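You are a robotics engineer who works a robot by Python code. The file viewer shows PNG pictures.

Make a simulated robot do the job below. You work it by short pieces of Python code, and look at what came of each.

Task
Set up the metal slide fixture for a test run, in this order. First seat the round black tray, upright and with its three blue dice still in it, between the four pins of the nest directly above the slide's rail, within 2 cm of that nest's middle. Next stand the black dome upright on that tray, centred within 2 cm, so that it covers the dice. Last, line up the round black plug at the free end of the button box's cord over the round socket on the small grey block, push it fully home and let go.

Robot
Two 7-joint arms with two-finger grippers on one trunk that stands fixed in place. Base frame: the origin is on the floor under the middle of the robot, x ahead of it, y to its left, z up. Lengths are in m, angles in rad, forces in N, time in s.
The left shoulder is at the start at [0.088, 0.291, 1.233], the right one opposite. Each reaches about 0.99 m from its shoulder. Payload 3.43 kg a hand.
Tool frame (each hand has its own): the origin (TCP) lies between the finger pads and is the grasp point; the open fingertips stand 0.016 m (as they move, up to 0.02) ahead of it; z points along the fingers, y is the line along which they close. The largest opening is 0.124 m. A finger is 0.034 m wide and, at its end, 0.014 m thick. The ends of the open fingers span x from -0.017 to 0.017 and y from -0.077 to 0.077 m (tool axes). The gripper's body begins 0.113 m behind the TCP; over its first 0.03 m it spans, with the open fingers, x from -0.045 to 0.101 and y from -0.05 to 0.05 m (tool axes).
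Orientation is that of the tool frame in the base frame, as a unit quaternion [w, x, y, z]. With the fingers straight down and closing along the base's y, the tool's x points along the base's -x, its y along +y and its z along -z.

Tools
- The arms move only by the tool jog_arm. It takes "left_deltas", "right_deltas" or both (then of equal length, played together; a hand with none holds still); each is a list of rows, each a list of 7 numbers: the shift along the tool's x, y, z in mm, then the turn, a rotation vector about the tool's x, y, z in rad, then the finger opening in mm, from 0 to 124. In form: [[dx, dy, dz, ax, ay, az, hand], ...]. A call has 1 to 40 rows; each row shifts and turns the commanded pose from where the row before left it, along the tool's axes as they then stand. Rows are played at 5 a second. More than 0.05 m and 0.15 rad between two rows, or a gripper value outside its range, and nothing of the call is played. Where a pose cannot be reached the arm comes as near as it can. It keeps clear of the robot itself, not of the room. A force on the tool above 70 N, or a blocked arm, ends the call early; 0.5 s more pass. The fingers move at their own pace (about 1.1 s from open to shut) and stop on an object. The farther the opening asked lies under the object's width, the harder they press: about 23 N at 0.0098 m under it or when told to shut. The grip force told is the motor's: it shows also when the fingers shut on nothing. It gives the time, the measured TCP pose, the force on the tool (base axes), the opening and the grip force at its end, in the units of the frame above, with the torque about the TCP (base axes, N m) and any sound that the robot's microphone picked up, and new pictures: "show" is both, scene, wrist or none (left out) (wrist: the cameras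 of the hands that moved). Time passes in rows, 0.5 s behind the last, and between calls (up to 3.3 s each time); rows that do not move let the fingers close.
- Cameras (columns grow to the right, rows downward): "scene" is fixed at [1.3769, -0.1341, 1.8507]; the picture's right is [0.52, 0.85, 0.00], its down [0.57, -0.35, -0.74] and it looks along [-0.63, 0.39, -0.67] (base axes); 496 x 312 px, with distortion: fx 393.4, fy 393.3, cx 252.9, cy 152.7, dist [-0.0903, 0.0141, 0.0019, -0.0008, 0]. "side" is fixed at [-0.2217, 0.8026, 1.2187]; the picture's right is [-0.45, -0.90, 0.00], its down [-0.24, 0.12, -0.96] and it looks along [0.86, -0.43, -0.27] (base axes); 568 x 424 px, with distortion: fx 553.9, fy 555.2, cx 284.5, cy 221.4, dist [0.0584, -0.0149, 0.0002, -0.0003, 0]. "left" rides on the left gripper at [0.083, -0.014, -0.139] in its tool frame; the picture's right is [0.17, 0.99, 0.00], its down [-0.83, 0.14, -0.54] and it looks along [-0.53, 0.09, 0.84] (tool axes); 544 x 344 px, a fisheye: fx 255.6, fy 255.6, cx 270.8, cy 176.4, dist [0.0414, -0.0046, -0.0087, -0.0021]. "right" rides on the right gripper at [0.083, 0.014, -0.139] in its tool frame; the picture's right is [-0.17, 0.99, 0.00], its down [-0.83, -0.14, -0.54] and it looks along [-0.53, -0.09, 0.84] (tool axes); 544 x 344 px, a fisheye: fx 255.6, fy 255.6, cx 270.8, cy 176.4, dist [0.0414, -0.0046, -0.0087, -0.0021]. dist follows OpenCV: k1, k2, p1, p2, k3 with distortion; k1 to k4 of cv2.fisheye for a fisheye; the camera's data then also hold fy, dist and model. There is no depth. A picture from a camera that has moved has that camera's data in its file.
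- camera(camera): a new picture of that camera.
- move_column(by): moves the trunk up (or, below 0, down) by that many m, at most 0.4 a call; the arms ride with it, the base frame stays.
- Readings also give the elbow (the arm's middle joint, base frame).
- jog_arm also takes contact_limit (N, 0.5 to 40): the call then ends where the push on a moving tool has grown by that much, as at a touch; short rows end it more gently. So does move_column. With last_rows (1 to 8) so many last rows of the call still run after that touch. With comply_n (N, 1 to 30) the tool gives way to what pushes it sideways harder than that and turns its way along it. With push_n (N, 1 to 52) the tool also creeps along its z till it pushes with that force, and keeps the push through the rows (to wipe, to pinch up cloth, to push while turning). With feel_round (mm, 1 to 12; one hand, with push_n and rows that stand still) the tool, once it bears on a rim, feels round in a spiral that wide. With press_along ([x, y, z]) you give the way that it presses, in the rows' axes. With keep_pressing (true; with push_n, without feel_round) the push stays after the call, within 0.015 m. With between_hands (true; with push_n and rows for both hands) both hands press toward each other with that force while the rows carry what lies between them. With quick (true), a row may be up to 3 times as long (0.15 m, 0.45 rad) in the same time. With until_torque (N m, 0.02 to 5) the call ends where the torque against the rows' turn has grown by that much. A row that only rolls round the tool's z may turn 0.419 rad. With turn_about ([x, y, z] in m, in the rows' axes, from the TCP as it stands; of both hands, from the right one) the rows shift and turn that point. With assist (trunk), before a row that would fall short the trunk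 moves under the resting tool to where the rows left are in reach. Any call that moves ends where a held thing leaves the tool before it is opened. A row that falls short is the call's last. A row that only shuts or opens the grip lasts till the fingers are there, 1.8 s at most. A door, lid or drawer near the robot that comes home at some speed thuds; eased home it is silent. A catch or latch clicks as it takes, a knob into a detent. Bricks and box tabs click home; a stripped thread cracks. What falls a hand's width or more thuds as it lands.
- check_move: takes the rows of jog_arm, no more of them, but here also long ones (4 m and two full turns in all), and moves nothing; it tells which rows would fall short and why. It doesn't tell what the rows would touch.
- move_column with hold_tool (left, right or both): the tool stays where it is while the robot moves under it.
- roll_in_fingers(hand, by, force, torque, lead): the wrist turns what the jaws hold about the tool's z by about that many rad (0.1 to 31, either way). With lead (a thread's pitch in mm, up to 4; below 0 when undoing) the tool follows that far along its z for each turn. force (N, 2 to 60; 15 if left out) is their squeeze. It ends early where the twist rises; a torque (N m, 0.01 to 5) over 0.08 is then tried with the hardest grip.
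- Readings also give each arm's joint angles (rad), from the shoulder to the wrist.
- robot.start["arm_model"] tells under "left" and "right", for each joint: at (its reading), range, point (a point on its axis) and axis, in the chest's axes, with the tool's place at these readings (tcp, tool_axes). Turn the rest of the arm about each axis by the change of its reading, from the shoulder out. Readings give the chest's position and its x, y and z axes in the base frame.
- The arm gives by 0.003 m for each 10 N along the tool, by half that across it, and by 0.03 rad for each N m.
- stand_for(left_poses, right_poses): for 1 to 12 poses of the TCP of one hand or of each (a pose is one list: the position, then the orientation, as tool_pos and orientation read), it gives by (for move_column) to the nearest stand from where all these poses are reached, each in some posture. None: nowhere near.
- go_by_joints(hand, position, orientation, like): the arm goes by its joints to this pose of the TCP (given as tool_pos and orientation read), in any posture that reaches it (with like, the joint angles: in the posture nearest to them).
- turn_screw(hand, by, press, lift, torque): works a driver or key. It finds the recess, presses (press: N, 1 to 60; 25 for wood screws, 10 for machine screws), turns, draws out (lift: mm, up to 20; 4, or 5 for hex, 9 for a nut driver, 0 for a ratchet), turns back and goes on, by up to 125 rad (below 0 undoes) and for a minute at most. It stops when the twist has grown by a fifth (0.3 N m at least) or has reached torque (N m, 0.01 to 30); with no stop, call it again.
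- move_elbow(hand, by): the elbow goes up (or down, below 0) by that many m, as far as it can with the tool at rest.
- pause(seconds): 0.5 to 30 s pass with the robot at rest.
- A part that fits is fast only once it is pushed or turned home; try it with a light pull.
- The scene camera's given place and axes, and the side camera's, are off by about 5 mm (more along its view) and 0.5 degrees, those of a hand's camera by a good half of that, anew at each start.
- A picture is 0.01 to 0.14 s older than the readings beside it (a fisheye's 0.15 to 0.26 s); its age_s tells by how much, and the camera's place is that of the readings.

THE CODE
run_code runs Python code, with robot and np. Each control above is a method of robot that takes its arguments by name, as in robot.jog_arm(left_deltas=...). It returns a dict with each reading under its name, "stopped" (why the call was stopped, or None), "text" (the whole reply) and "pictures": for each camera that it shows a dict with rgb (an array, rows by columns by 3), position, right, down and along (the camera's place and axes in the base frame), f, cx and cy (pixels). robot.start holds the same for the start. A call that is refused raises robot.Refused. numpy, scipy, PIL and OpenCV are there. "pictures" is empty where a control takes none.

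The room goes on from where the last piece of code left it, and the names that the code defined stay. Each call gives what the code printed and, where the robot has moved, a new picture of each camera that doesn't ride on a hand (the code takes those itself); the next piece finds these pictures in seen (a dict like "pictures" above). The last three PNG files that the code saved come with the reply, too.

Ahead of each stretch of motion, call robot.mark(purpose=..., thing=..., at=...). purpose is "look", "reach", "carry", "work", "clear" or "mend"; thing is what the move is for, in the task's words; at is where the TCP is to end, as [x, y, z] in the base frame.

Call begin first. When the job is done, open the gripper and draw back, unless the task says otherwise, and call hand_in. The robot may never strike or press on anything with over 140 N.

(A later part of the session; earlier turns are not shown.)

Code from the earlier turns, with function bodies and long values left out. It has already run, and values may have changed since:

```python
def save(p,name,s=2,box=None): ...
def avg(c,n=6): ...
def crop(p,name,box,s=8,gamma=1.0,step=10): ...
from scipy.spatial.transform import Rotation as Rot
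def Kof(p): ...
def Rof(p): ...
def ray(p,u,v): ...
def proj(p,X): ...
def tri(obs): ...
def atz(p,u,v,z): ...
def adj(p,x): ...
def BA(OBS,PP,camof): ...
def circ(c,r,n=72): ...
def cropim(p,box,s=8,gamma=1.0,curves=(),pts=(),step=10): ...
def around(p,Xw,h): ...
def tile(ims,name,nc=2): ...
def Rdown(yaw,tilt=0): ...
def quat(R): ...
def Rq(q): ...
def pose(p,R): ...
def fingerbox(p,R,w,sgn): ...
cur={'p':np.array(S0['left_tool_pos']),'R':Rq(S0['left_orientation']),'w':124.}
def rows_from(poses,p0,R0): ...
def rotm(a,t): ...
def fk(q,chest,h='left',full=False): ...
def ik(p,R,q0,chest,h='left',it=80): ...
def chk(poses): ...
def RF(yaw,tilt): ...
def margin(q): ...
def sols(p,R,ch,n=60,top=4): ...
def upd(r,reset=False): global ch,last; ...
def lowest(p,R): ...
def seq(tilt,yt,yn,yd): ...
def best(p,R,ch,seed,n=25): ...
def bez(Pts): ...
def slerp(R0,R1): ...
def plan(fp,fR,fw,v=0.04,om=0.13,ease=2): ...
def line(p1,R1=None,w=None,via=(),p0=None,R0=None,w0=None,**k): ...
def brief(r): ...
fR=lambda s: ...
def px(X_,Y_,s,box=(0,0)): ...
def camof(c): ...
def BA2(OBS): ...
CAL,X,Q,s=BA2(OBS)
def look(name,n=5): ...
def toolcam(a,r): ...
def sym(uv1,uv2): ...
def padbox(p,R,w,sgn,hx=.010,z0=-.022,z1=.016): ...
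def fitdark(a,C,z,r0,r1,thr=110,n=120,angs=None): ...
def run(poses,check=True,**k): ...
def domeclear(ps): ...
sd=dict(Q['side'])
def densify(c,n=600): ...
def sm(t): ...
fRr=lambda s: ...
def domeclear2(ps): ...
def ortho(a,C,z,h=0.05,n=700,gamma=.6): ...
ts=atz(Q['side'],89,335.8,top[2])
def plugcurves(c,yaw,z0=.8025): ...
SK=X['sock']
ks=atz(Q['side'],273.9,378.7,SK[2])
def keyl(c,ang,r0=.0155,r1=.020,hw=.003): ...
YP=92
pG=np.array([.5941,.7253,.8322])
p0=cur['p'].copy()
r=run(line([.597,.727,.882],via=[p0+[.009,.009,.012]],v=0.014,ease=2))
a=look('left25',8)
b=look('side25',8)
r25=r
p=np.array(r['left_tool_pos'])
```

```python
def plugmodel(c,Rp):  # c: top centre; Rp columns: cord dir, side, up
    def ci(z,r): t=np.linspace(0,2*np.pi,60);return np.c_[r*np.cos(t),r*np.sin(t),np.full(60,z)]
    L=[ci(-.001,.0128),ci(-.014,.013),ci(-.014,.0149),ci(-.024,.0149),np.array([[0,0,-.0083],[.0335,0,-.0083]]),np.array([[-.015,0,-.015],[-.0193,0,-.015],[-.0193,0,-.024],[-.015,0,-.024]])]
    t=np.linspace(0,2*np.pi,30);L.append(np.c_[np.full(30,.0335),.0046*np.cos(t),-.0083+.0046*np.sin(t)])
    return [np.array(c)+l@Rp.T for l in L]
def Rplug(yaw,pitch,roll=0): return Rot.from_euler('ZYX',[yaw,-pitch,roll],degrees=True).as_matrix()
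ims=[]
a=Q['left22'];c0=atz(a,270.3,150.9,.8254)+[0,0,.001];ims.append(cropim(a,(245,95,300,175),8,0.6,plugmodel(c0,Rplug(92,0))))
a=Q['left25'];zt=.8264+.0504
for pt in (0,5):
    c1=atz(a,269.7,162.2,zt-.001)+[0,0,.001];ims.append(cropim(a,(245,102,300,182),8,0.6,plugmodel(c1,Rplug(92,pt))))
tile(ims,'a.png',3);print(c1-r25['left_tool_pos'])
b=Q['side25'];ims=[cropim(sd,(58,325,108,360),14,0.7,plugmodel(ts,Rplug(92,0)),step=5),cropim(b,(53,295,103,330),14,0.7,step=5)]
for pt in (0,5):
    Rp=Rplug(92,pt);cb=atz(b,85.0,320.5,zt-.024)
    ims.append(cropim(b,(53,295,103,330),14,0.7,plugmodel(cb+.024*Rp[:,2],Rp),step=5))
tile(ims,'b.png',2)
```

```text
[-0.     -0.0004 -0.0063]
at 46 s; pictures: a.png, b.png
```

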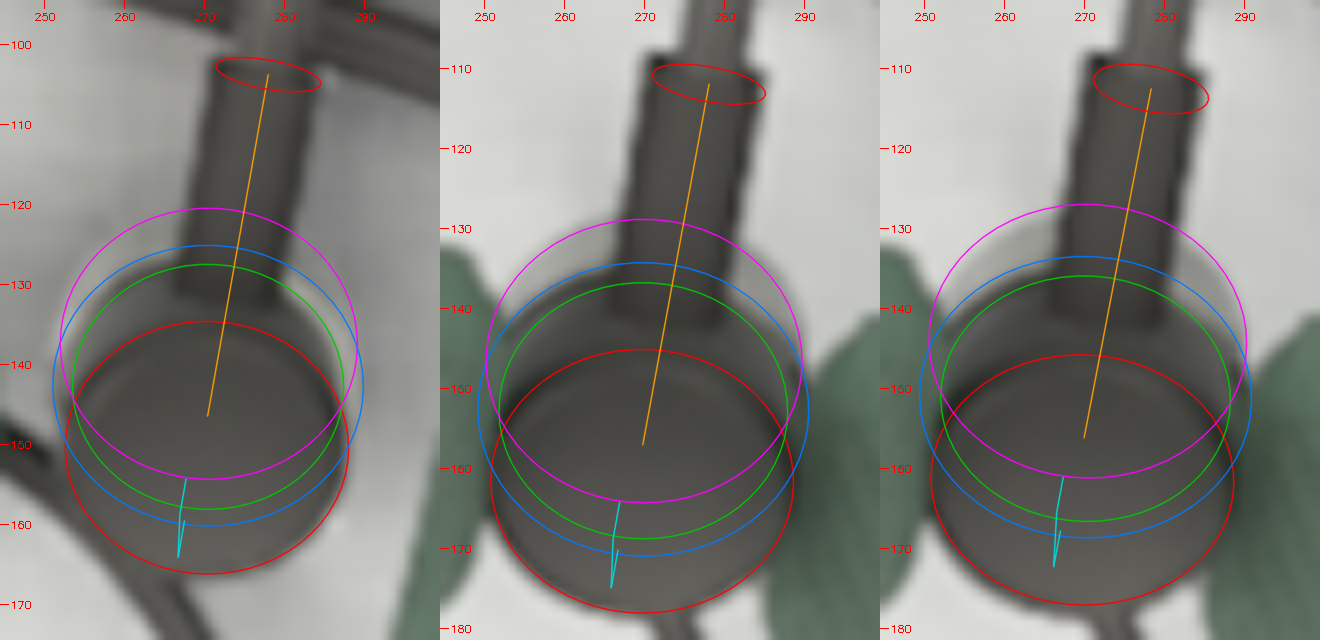

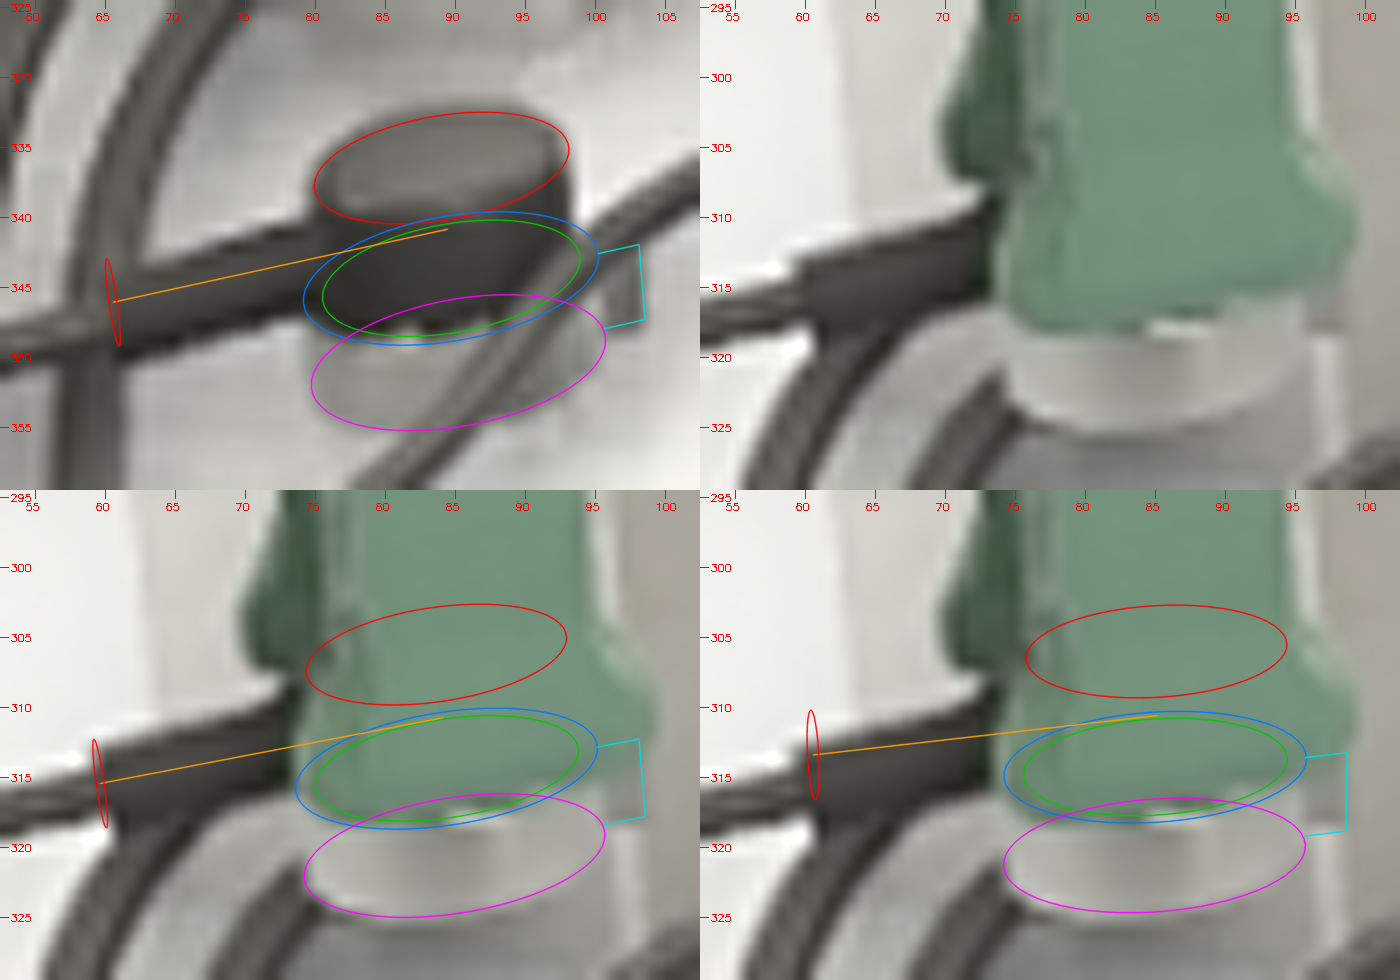

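```python
YS=-45.
p0=cur['p'].copy();pS=np.array([SK[0],SK[1],.886])
fp=bez([p0,[.56,.70,.905],[SK[0]+.02,SK[1]+.025,.91],pS])
ps=plan(fp,lambda s:RF(YP+(YS-YP)*sm((s-.1)/.85),-1.0*s),lambda s:14.,v=0.022,om=0.125,ease=3)
r=run(ps)
a=look('left26',8);b=look('side26',8);c=look('scene26');r26=r
tile([cropim(a,(210,90,330,210),6,0.7,[circ(SK,.0198)]),cropim(b,(238,335,310,407),10,0.8,step=5)],'a.png')
tile([cropim(a,(0,0,544,344),2,0.7,step=50)],'b.png',1)
```

```text
rows 24 err mm [ 0.7132  2.1767 -0.8   ] rot [ 0.0049 -0.0022  0.0013]
{'stopped': None, 'time_s': 51.5, 'left_tool_pos': [0.3312, 0.5426, 0.8852], 'left_orientation': [-0.006, 0.924, -0.382, -0.008], 'left_force': [-0.2, 0.1, -0.1], 'left_wrist_torque': [0.02, 0.01, 0.07], 'left_gripper_width': 0.0261, 'left_grip_force': 22.4, 'left_joint angles': [0.826, 2.063, -0.393, 2.361, -1.131, 0.218, -1.663], 'left_elbow': [0.0968, 0.6347, 1.3198], "left joints allow a turn about the tool's z of": [1.222, -4.538]}
at 51 s; pictures: scene, side, a.png, b.png
```

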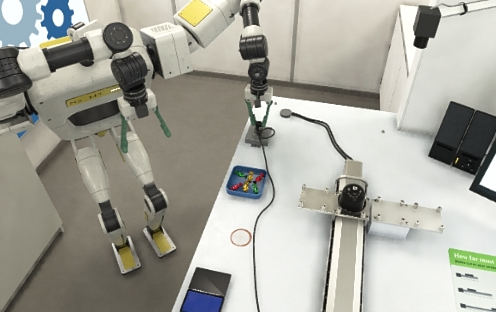

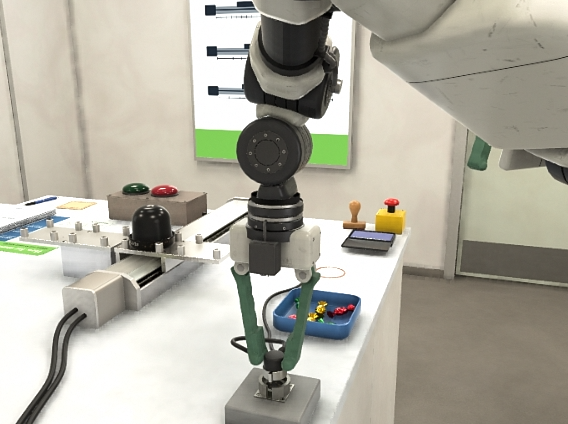

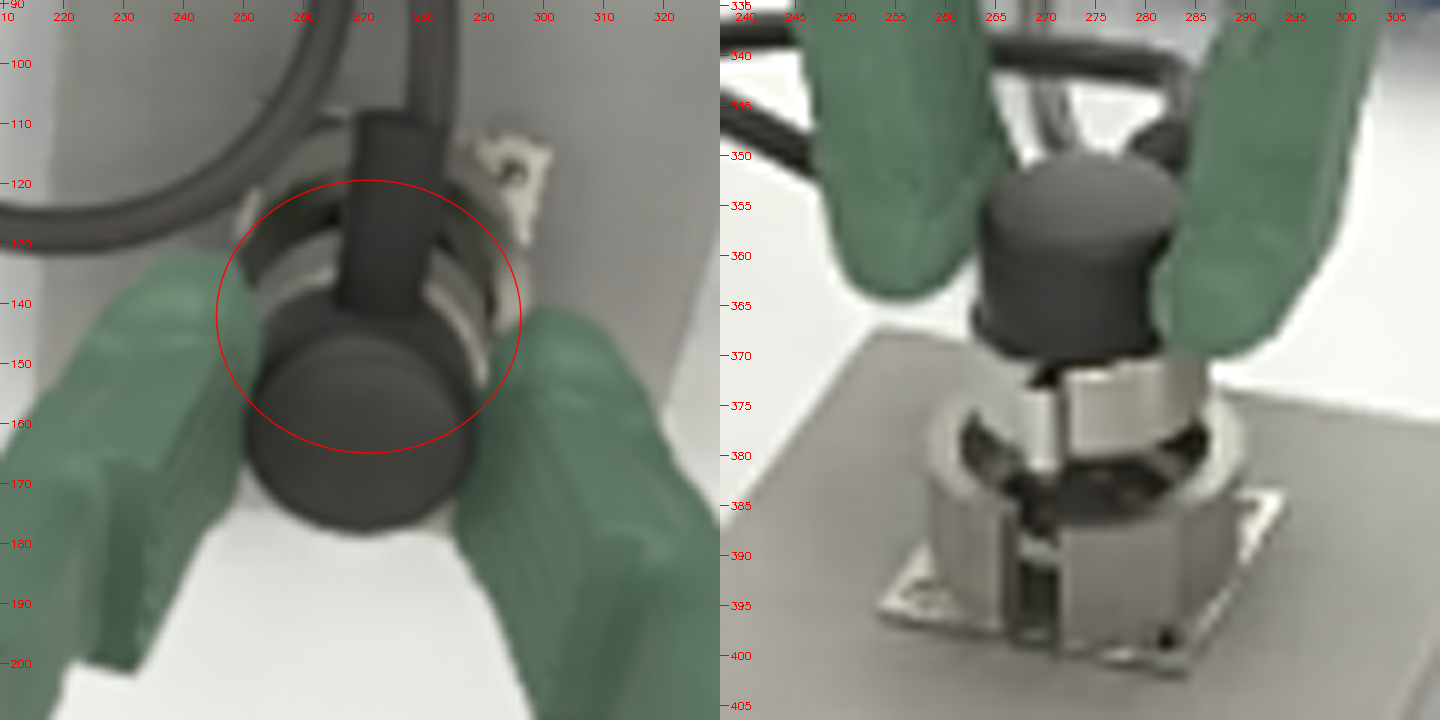

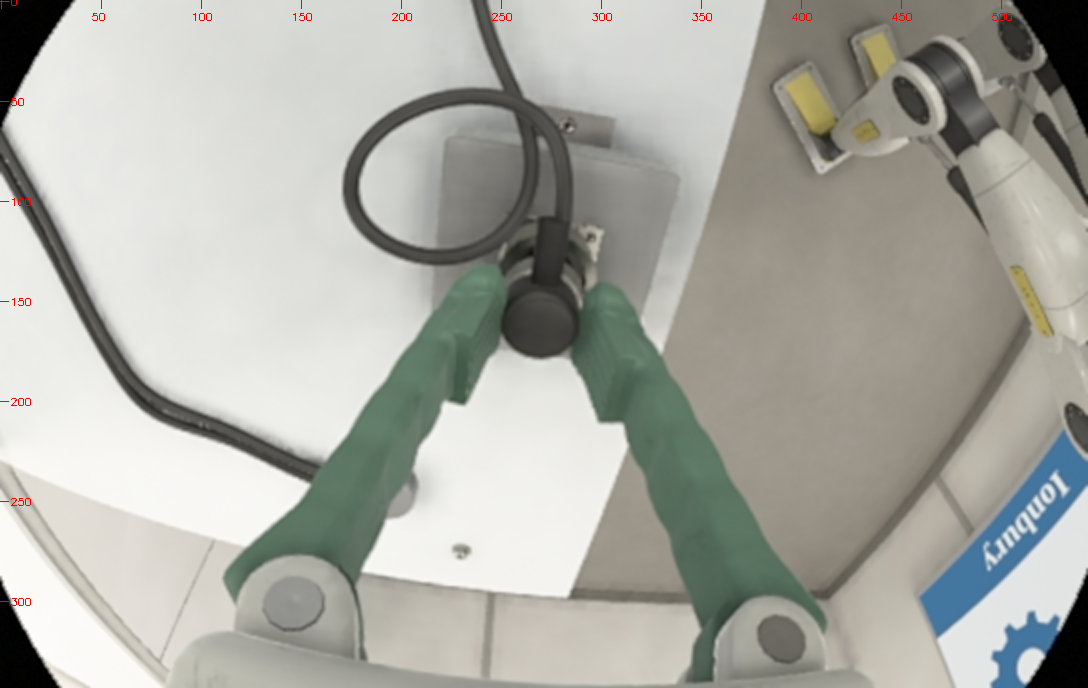

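```python
a=Q['left26'];b=Q['side26'];p=np.array(r26['left_tool_pos'])
zt=p[2]-.0063
ct=atz(a,269.7,162.2,zt-.001)+[0,0,.001];print('plug top hand',ct, 'side',atz(b,273.9,354.4,zt), tri([(a,269.7,162.7),(b,273.9,354.4)]))
A_=atz(a,*px(680,173,2),.830);B_=atz(a,*px(446,134,2),.830);print(A_-X['A'],B_-X['B'],np.degrees(np.arctan2(*(B_-A_)[1::-1])))
scr=atz(Q['side'],290.8,385.0,.833);print('screw',scr,atz(a,*px(513,173,6,(210,90)),.833))
e1=atz(a,275.0,112,zt-.0083);print('yaw',np.degrees(np.arctan2(*(e1-ct)[1::-1])))
d=np.array([np.cos(np.radians(YS)),np.sin(np.radians(YS)),0])
sk=np.r_[ct[:2],SK[2]]
cc=[circ(sk,.0198),circ(sk,.0157),circ(sk-[0,0,.016],.0198),plugmodel(ct,Rplug(-44.5,0))[3]]
tile([cropim(a,(240,100,305,170),11,0.55,step=5),cropim(a,(240,100,305,170),11,0.55,cc,step=5)],'a.png')
cs_=np.r_[ks[:2],zt]
pm=plugmodel(cs_,Rplug(-44.5,0))
cc=[pm[0],pm[2],pm[3],keyl(np.r_[ks[:2],zt-.024],135.5,.015,.0193,.002),circ(ks,.0198),keyl(ks,135.5,hw=.0033)]
tile([cropim(b,(252,345,298,400),16,0.8,step=5),cropim(b,(252,345,298,400),16,0.8,cc,step=5)],'b.png')
tile([cropim(Q[n],(215,115,300,215),8,0.8) for n in('scene','scene26')],'c.png')
```

```text
plug top hand [0.3312 0.5406 0.8789] side [0.3338 0.539  0.8789] (array([0.3319, 0.5399, 0.8801]), [0.1, 0.1])
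[ 0.0033 -0.0027  0.    ] [ 0.0028 -0.0034  0.0005] 45.346225698843405
screw [0.3302 0.517  0.833 ] [0.3316 0.5159 0.833 ]
yaw -41.33956691988648
at 51 s; pictures: a.png, b.png, c.png
```

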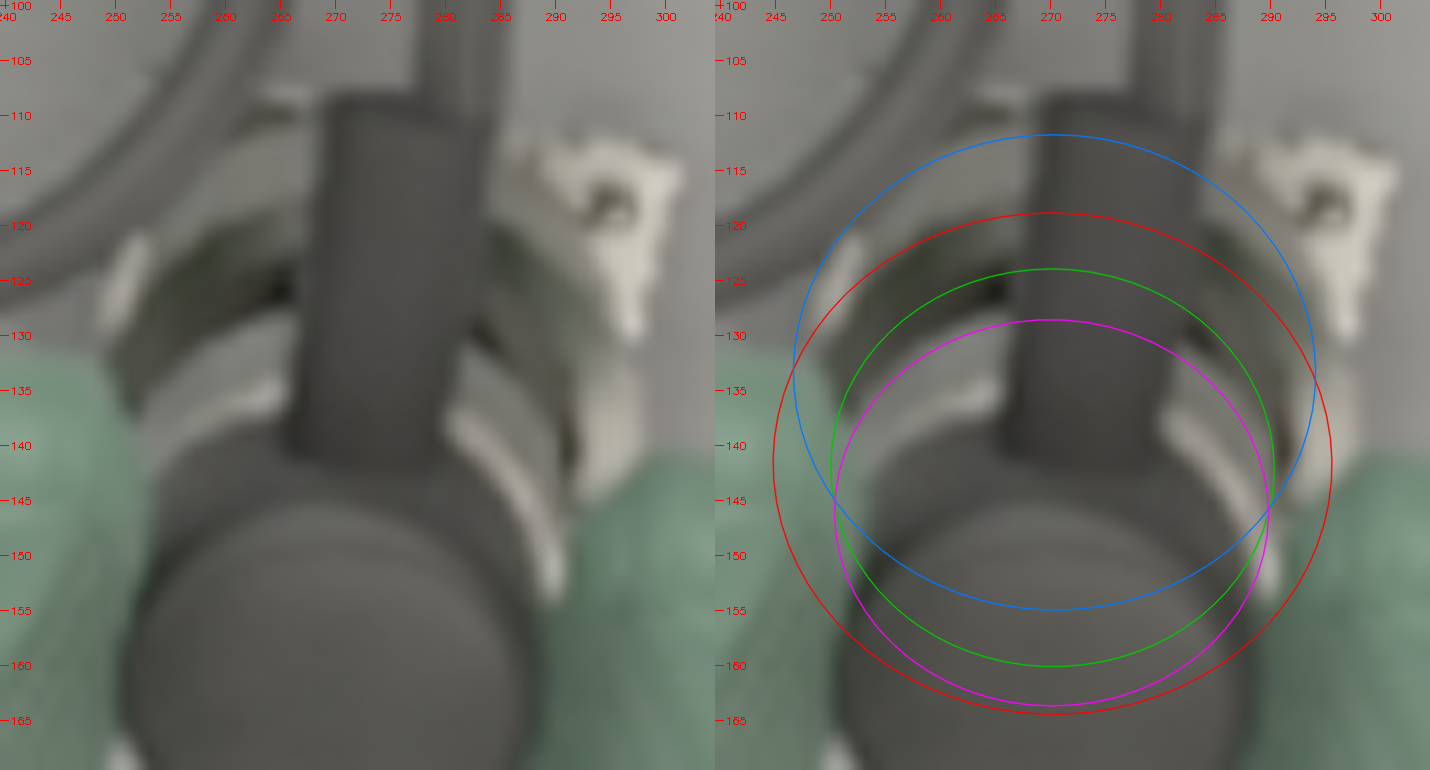

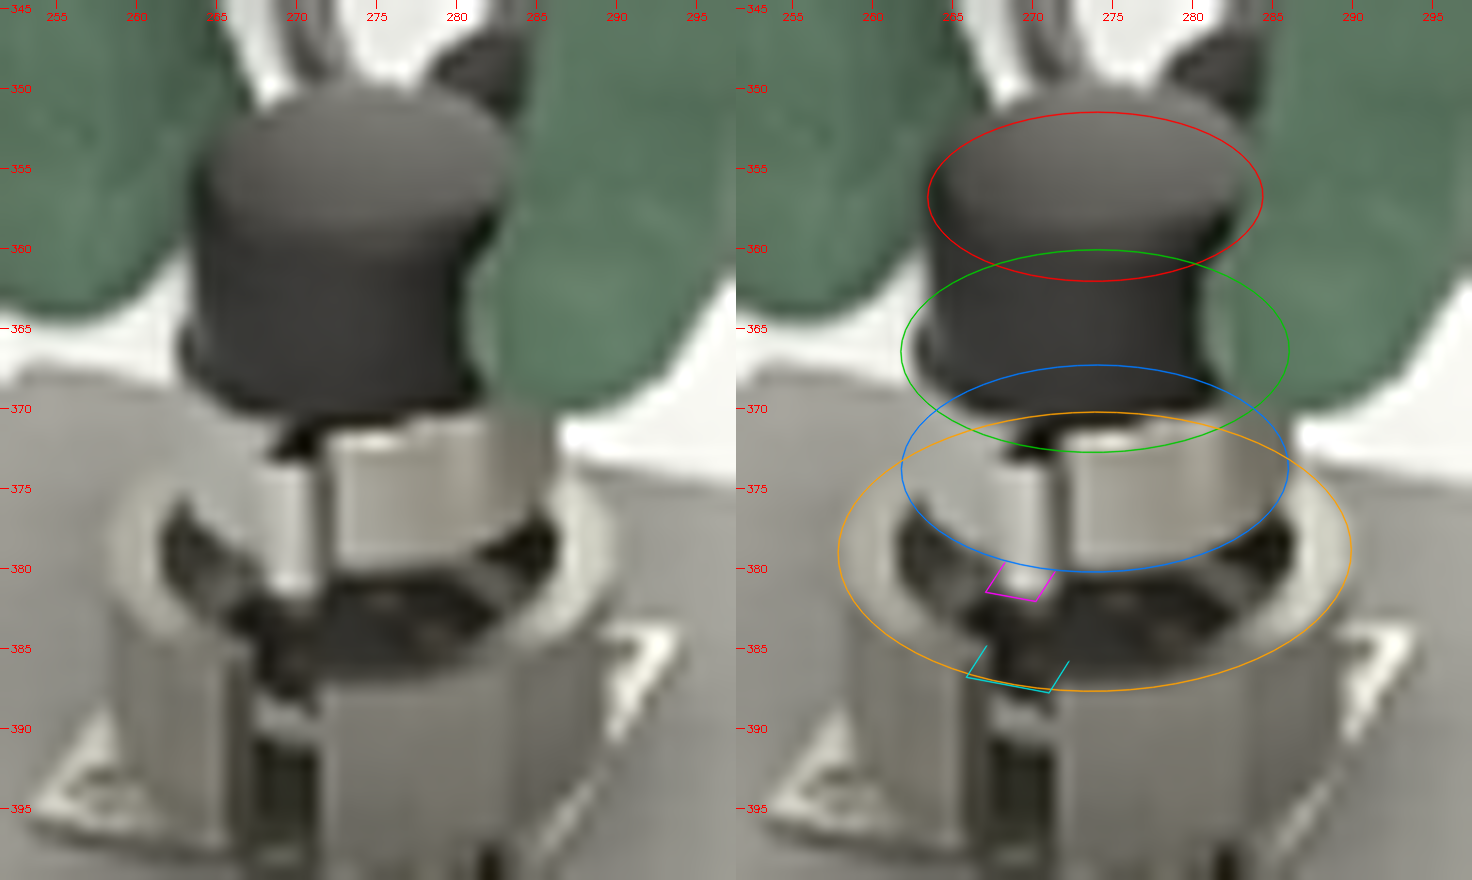

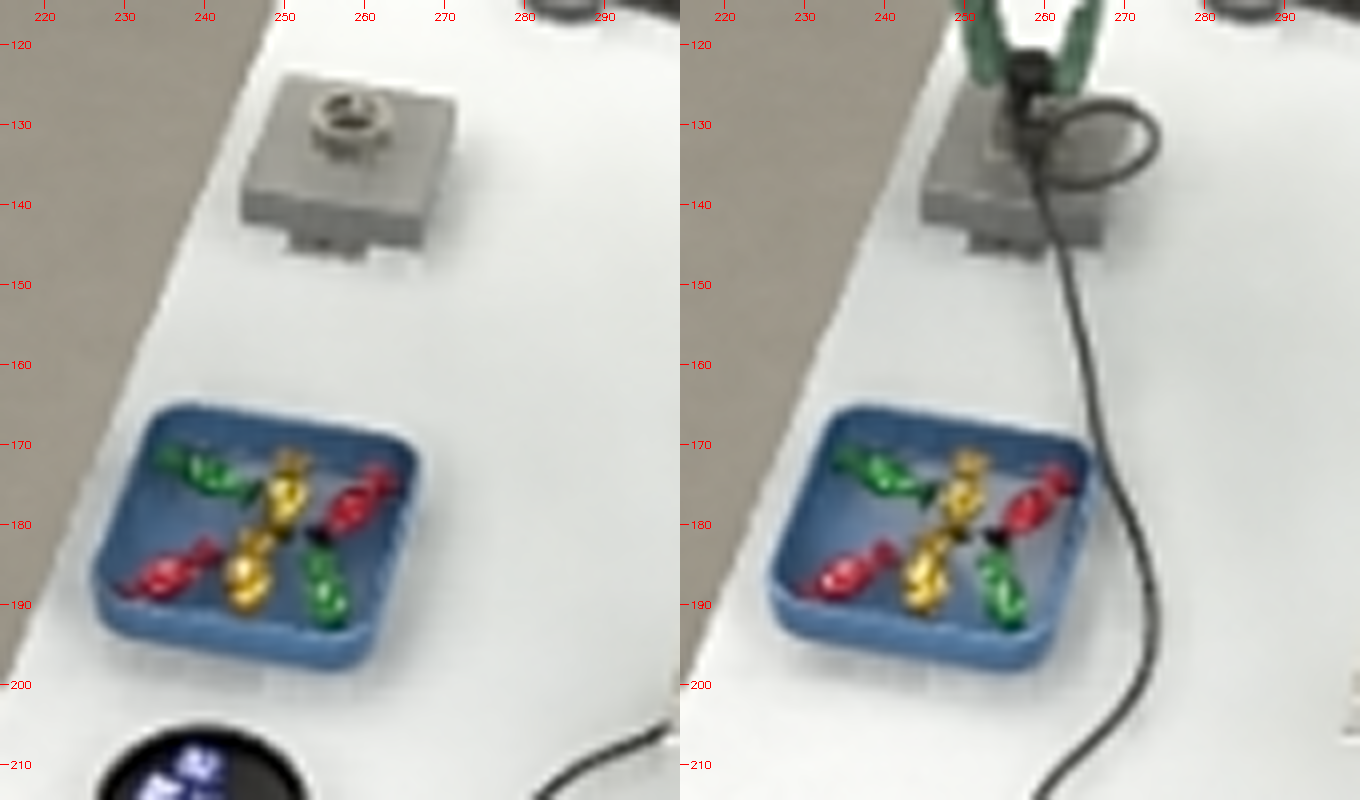

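```python
YS=-47.3
q=cur['p']+[.0003,.0005,0]
robot.mark(purpose='work',thing='round black plug',at=[float(q[0]),float(q[1]),0.869])
ps=[(np.r_[q[:2],z],RF(YS,-1),14.) for z in (.883,.881,.879,.877,.875,.873,.871,.8695,.868)]
r=run(ps,contact_limit=4)
a=look('left27',8);b=look('side27',8);r27=r
tile([cropim(a,(235,100,310,185),9,0.6),cropim(b,(248,345,302,405),13,0.8,step=5)],'a.png')
```

```text
rows 9 err mm [0.6132 0.9767 0.    ] rot [0.0036 0.0006 0.0021]
{'stopped': "stopped in row 6 (left hand): the force on the tool changed by as much as was asked; the commanded pose now lies on the row's line, as far along as the tool got", 'time_s': 53.1, 'left_tool_pos': [0.3314, 0.5419, 0.878], 'left_orientation': [-0.005, 0.916, -0.4, -0.009], 'left_force': [0.0, 0.3, -0.3], 'left_wrist_torque': [0.02, -0.04, 0.04], 'left_gripper_width': 0.0261, 'left_grip_force': 23.2, 'left_joint angles': [0.81, 2.047, -0.4, 2.36, -1.127, 0.194, -1.702], 'left_elbow': [0.1009, 0.6373, 1.3187], "left joints allow a turn about the tool's z of": [1.222, -4.712], 'stopped in row 6 (left hand)': "the force on the tool changed by as much as was asked; the commanded pose now lies on the row's line, as far along as the tool got"}
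at 53 s; pictures: scene, side, a.png
```

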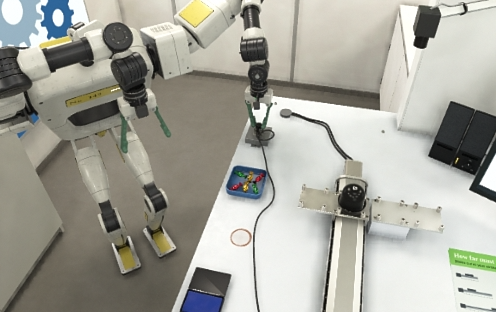

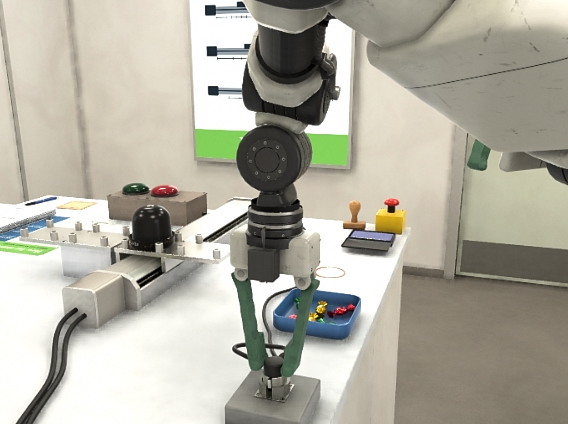

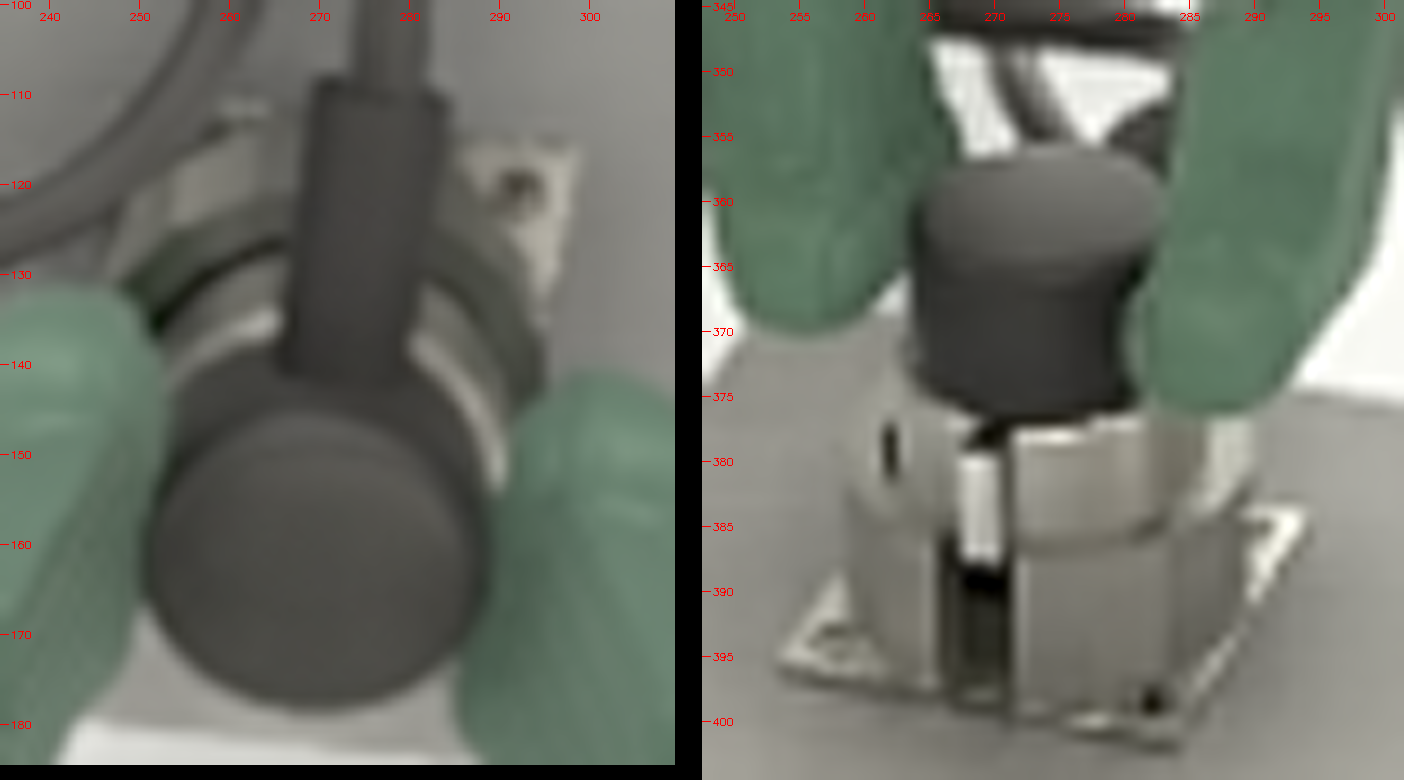

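```python
p=np.array(r27['left_tool_pos']);zt=.8479+.024
ct=atz(a,269.5,162.0,zt-.001)+[0,0,.001];sk=np.r_[ct[:2],SK[2]]
cc=[circ(sk,.0198),circ(sk,.0157),circ(sk-[0,0,.016],.0198),plugmodel(ct,Rplug(-44.5,0))[3]]
print('plug',ct,'socket by screw',ks+atz(a,292.2,120.3,.833)-scr)
tile([cropim(a,(240,105,305,165),11,0.5,step=5),cropim(a,(240,105,305,165),11,0.5,cc,step=5)],'a.png')
pm=plugmodel(np.r_[ks[:2],zt],Rplug(-44.5,0))
cc=[pm[0],pm[2],pm[3],keyl(np.r_[ks[:2],zt-.024],135.5,.015,.0193,.002),circ(ks,.0198)]
tile([cropim(b,(252,352,298,400),16,1,step=5),cropim(b,(252,352,298,400),16,1,cc,step=5)],'b.png')
```

```text
plug [0.3306 0.5405 0.8719] socket by screw [0.3324 0.541  0.8479]
at 53 s; pictures: a.png, b.png
```

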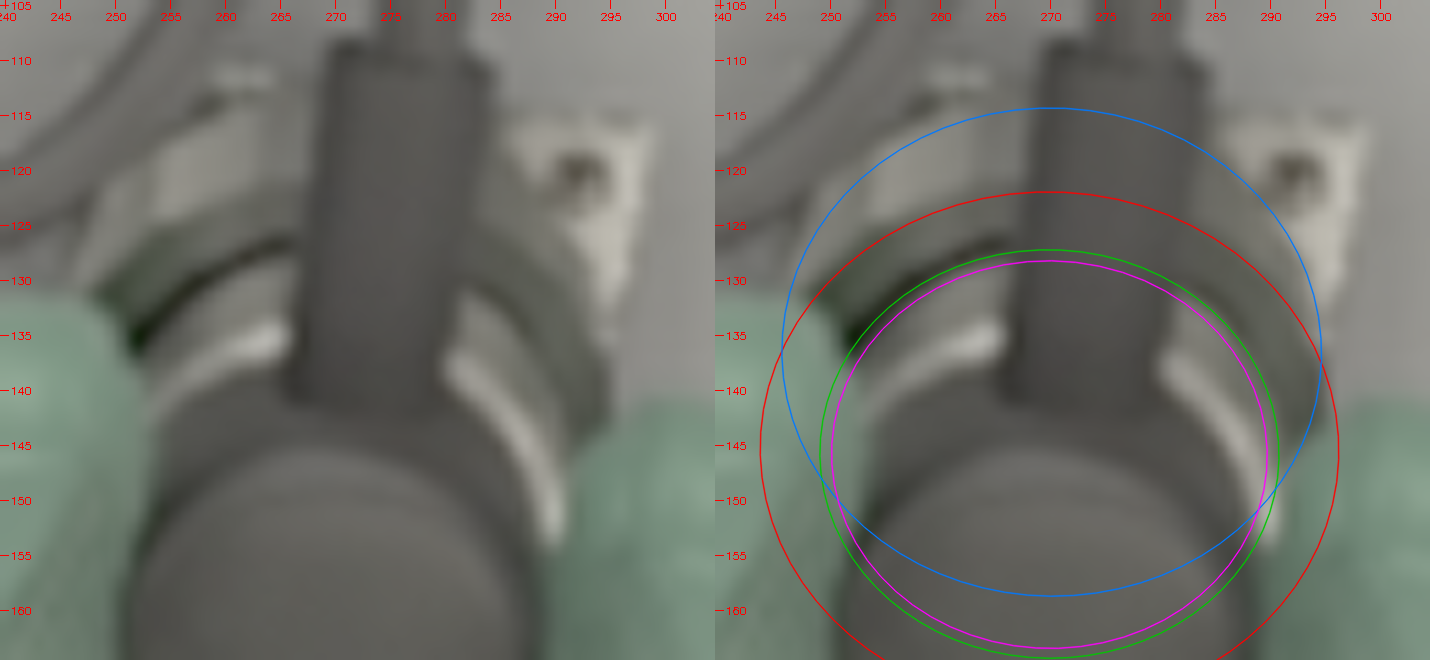

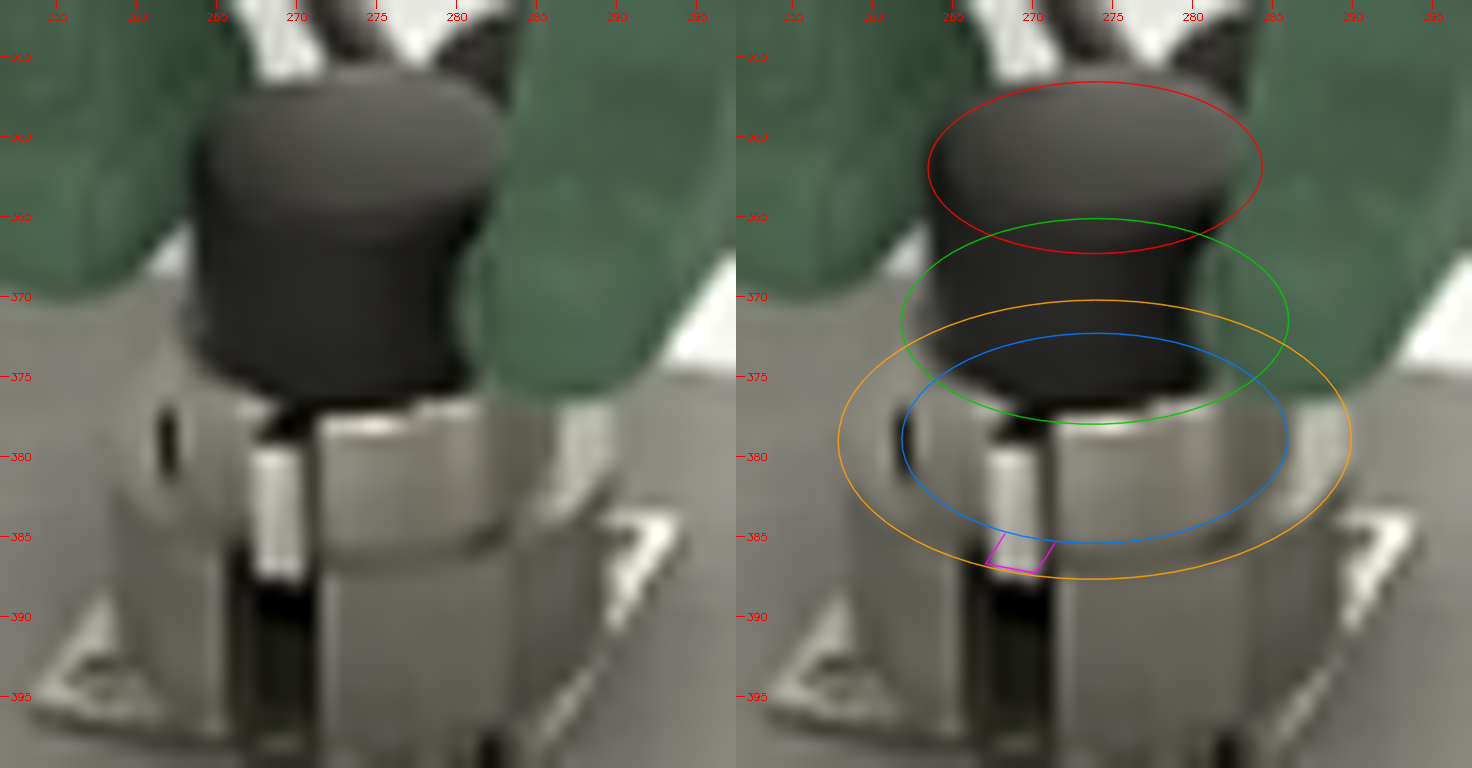

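```python
q=cur['p']+[.0010,.0003,0]
ps=[(np.r_[q[:2],z],RF(YS,-1),14.) for z in (.8782,.877,.875,.873,.871,.8695,.868)]
r=run(ps,contact_limit=5)
a=look('left28',8);b=look('side28',8);r28=r
tile([cropim(a,(235,100,310,185),9,0.6),cropim(b,(248,345,302,405),13,0.8,step=5)],'a.png')
```

```text
rows 7 err mm [0.9132 0.0767 0.    ] rot [ 0.0091 -0.0018  0.0047]
{'stopped': "stopped in row 7 (left hand): the force on the tool changed by as much as was asked; the commanded pose now lies on the row's line, as far along as the tool got", 'time_s': 55.3, 'left_tool_pos': [0.3327, 0.5413, 0.8698], 'left_orientation': [-0.008, 0.917, -0.399, -0.009], 'left_force': [-0.8, -1.0, -0.4], 'left_wrist_torque': [0.16, -0.15, 0.02], 'left_gripper_width': 0.0261, 'left_grip_force': 22.8, 'left_joint angles': [0.796, 2.032, -0.401, 2.358, -1.122, 0.168, -1.702], 'left_elbow': [0.1061, 0.6428, 1.3132], "left joints allow a turn about the tool's z of": [1.222, -4.712], 'heard': 'snap', 'stopped in row 7 (left hand)': "the force on the tool changed by as much as was asked; the commanded pose now lies on the row's line, as far along as the tool got"}
at 55 s; pictures: scene, side, a.png
```

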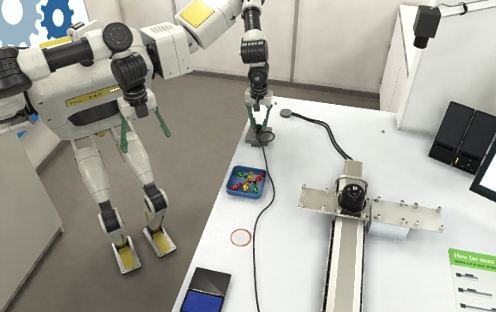

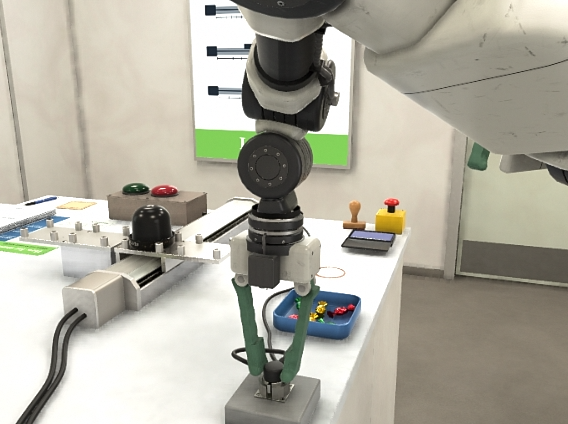

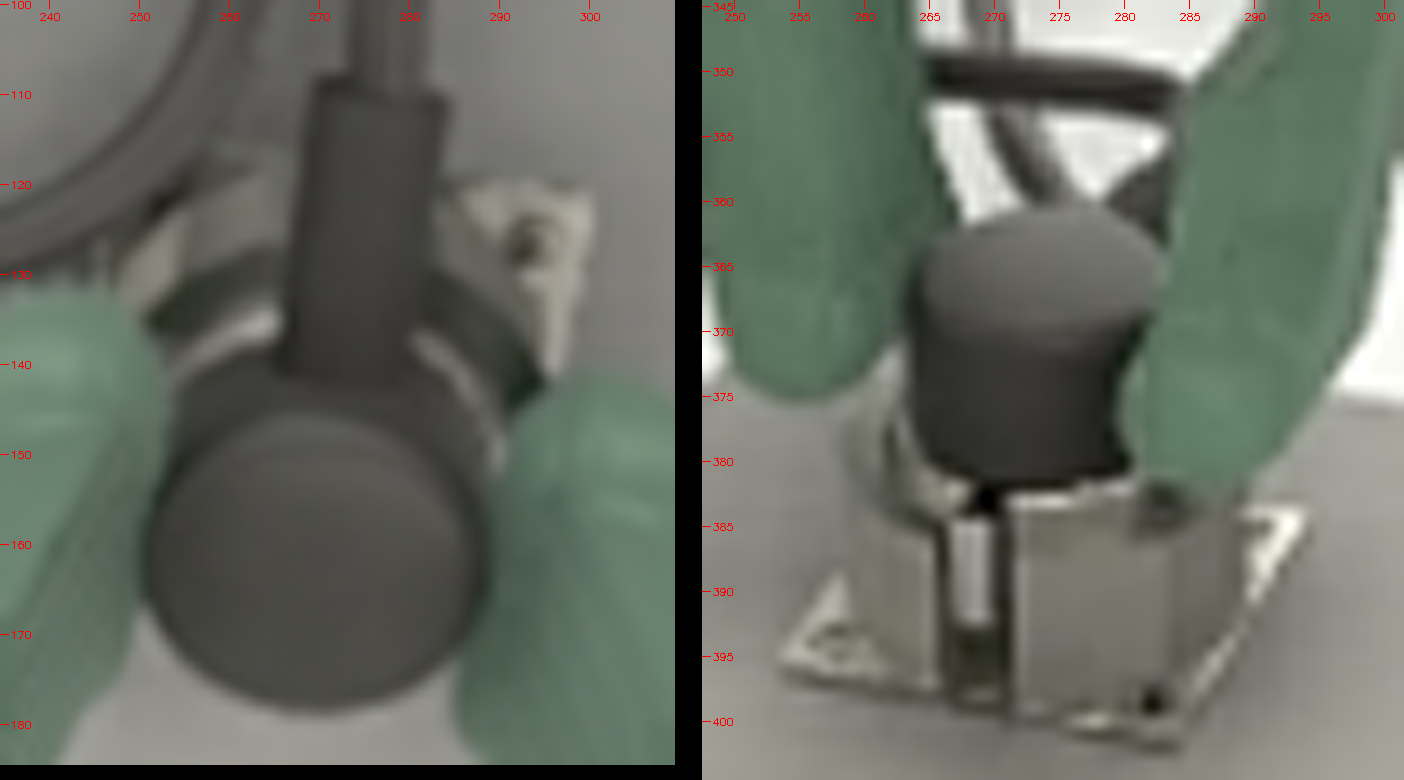

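```python
r=robot.jog_arm(left_deltas=[[0,0,0,0,0,0,14]]*4,push_n=18);upd(r);brief(r);print(r['text'][-300:])
a=look('left29',8);b=look('side29',8)
tile([cropim(Q['side28'],(248,345,302,405),13,0.8,step=5),cropim(b,(248,345,302,405),13,0.8,step=5)],'a.png')
```

```text
{'stopped': None, 'time_s': 56.2, 'left_tool_pos': [0.3324, 0.541, 0.8696], 'left_orientation': [-0.008, 0.916, -0.401, -0.006], 'left_force': [-0.8, -1.3, 16.3], 'left_mean force': [-1.49, -1.45, 13.41], 'left_wrist_torque': [0.06, -0.07, 0.02], 'left_gripper_width': 0.0261, 'left_grip_force': 23.0, 'left_joint angles': [0.798, 2.032, -0.407, 2.358, -1.121, 0.162, -1.703], 'left_elbow': [0.1061, 0.6428, 1.3132], 'right_mean force': [-0.03, -0.17, 0.16], "left joints allow a turn about the tool's z of": [1.222, -4.712]}
-1.463, 0.668, -2.918]
right_elbow: [0.3999, -0.2181, 1.3847]
left joints allow a turn about the tool's z of: [1.222, -4.712]
trunk travel left (down, up): [-0.297, 0.293]
chest position: [0.0854, -0.0018, 1.1588]
chest axes: [[0.8121, 0.0007, -0.5835], [0.0, 1.0, 0.0012], [0.5835, -0.0009, 0.8121]]
at 56 s; pictures: scene, side, a.png
```

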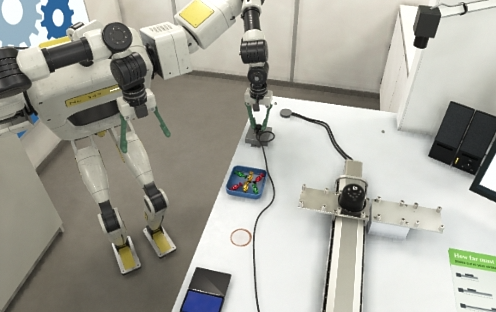

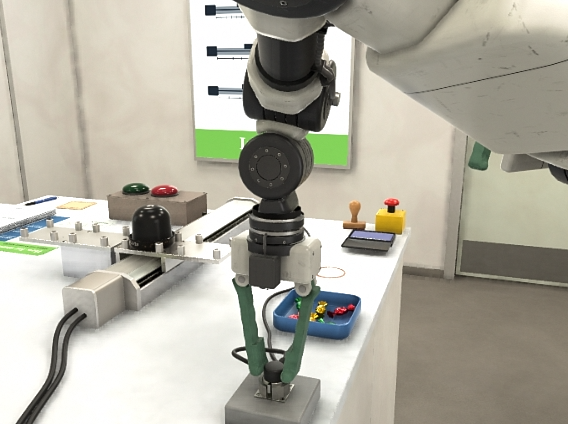

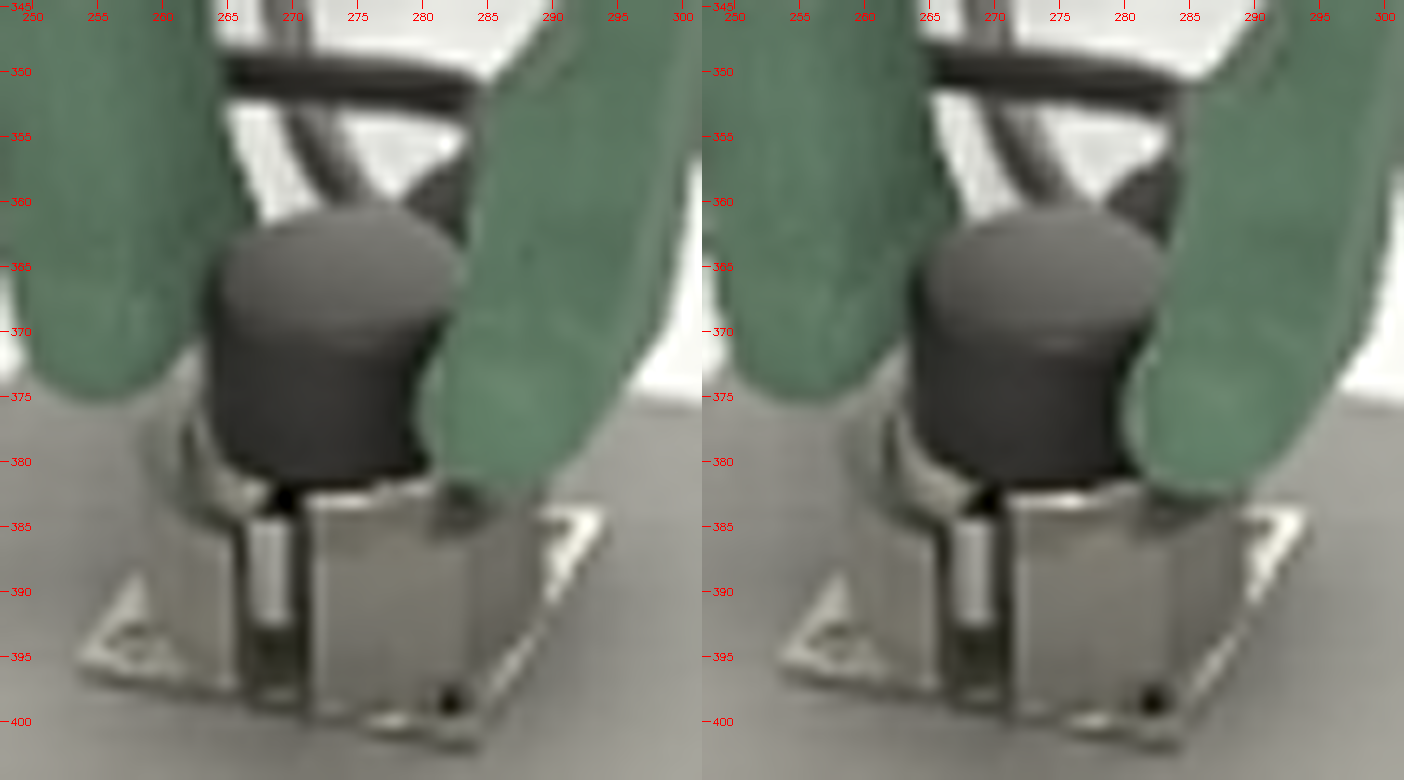

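```python
r=robot.pause(seconds=0.5);upd(r);brief(r)
```

```text
{'stopped': None, 'time_s': 56.7, 'left_tool_pos': [0.3324, 0.541, 0.8696], 'left_orientation': [-0.008, 0.916, -0.401, -0.006], 'left_force': [-1.1, -1.8, 16.8], 'left_mean force': [-1.16, -1.68, 16.71], 'left_wrist_torque': [0.06, -0.06, 0.02], 'left_gripper_width': 0.0261, 'left_grip_force': 23.2, 'left_joint angles': [0.798, 2.032, -0.407, 2.358, -1.121, 0.162, -1.703], 'left_elbow': [0.1061, 0.6428, 1.3132], 'right_mean force': [0.25, 0.12, 0.2]}
at 57 s; pictures: scene, side
```

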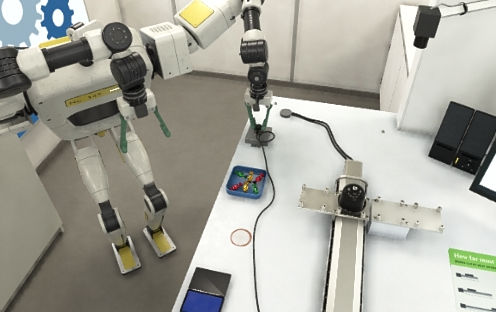

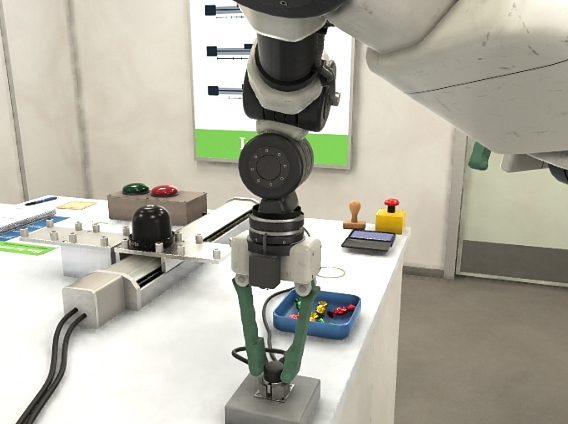

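```python
r=robot.jog_arm(left_deltas=[[0,0,-d_,0,0,0,14] for d_ in (1.2,1.2,1.2,1.0,0.8,0.6)],contact_limit=19.5);upd(r);brief(r)
b=look('side30',8)
tile([cropim(Q['side29'],(248,345,302,405),13,0.8,step=5),cropim(b,(248,345,302,405),13,0.8,step=5)],'a.png')
```

```text
{'stopped': None, 'time_s': 58.1, 'left_tool_pos': [0.3324, 0.5411, 0.8695], 'left_orientation': [-0.007, 0.916, -0.4, -0.006], 'left_force': [-1.6, 0.1, 5.6], 'left_wrist_torque': [0.07, -0.05, -0.03], 'left_gripper_width': 0.0261, 'left_grip_force': 23.6, 'left_joint angles': [0.799, 2.032, -0.408, 2.358, -1.119, 0.168, -1.703], 'left_elbow': [0.1061, 0.6428, 1.3132], "left joints allow a turn about the tool's z of": [1.222, -4.712]}
at 58 s; pictures: scene, side, a.png
```

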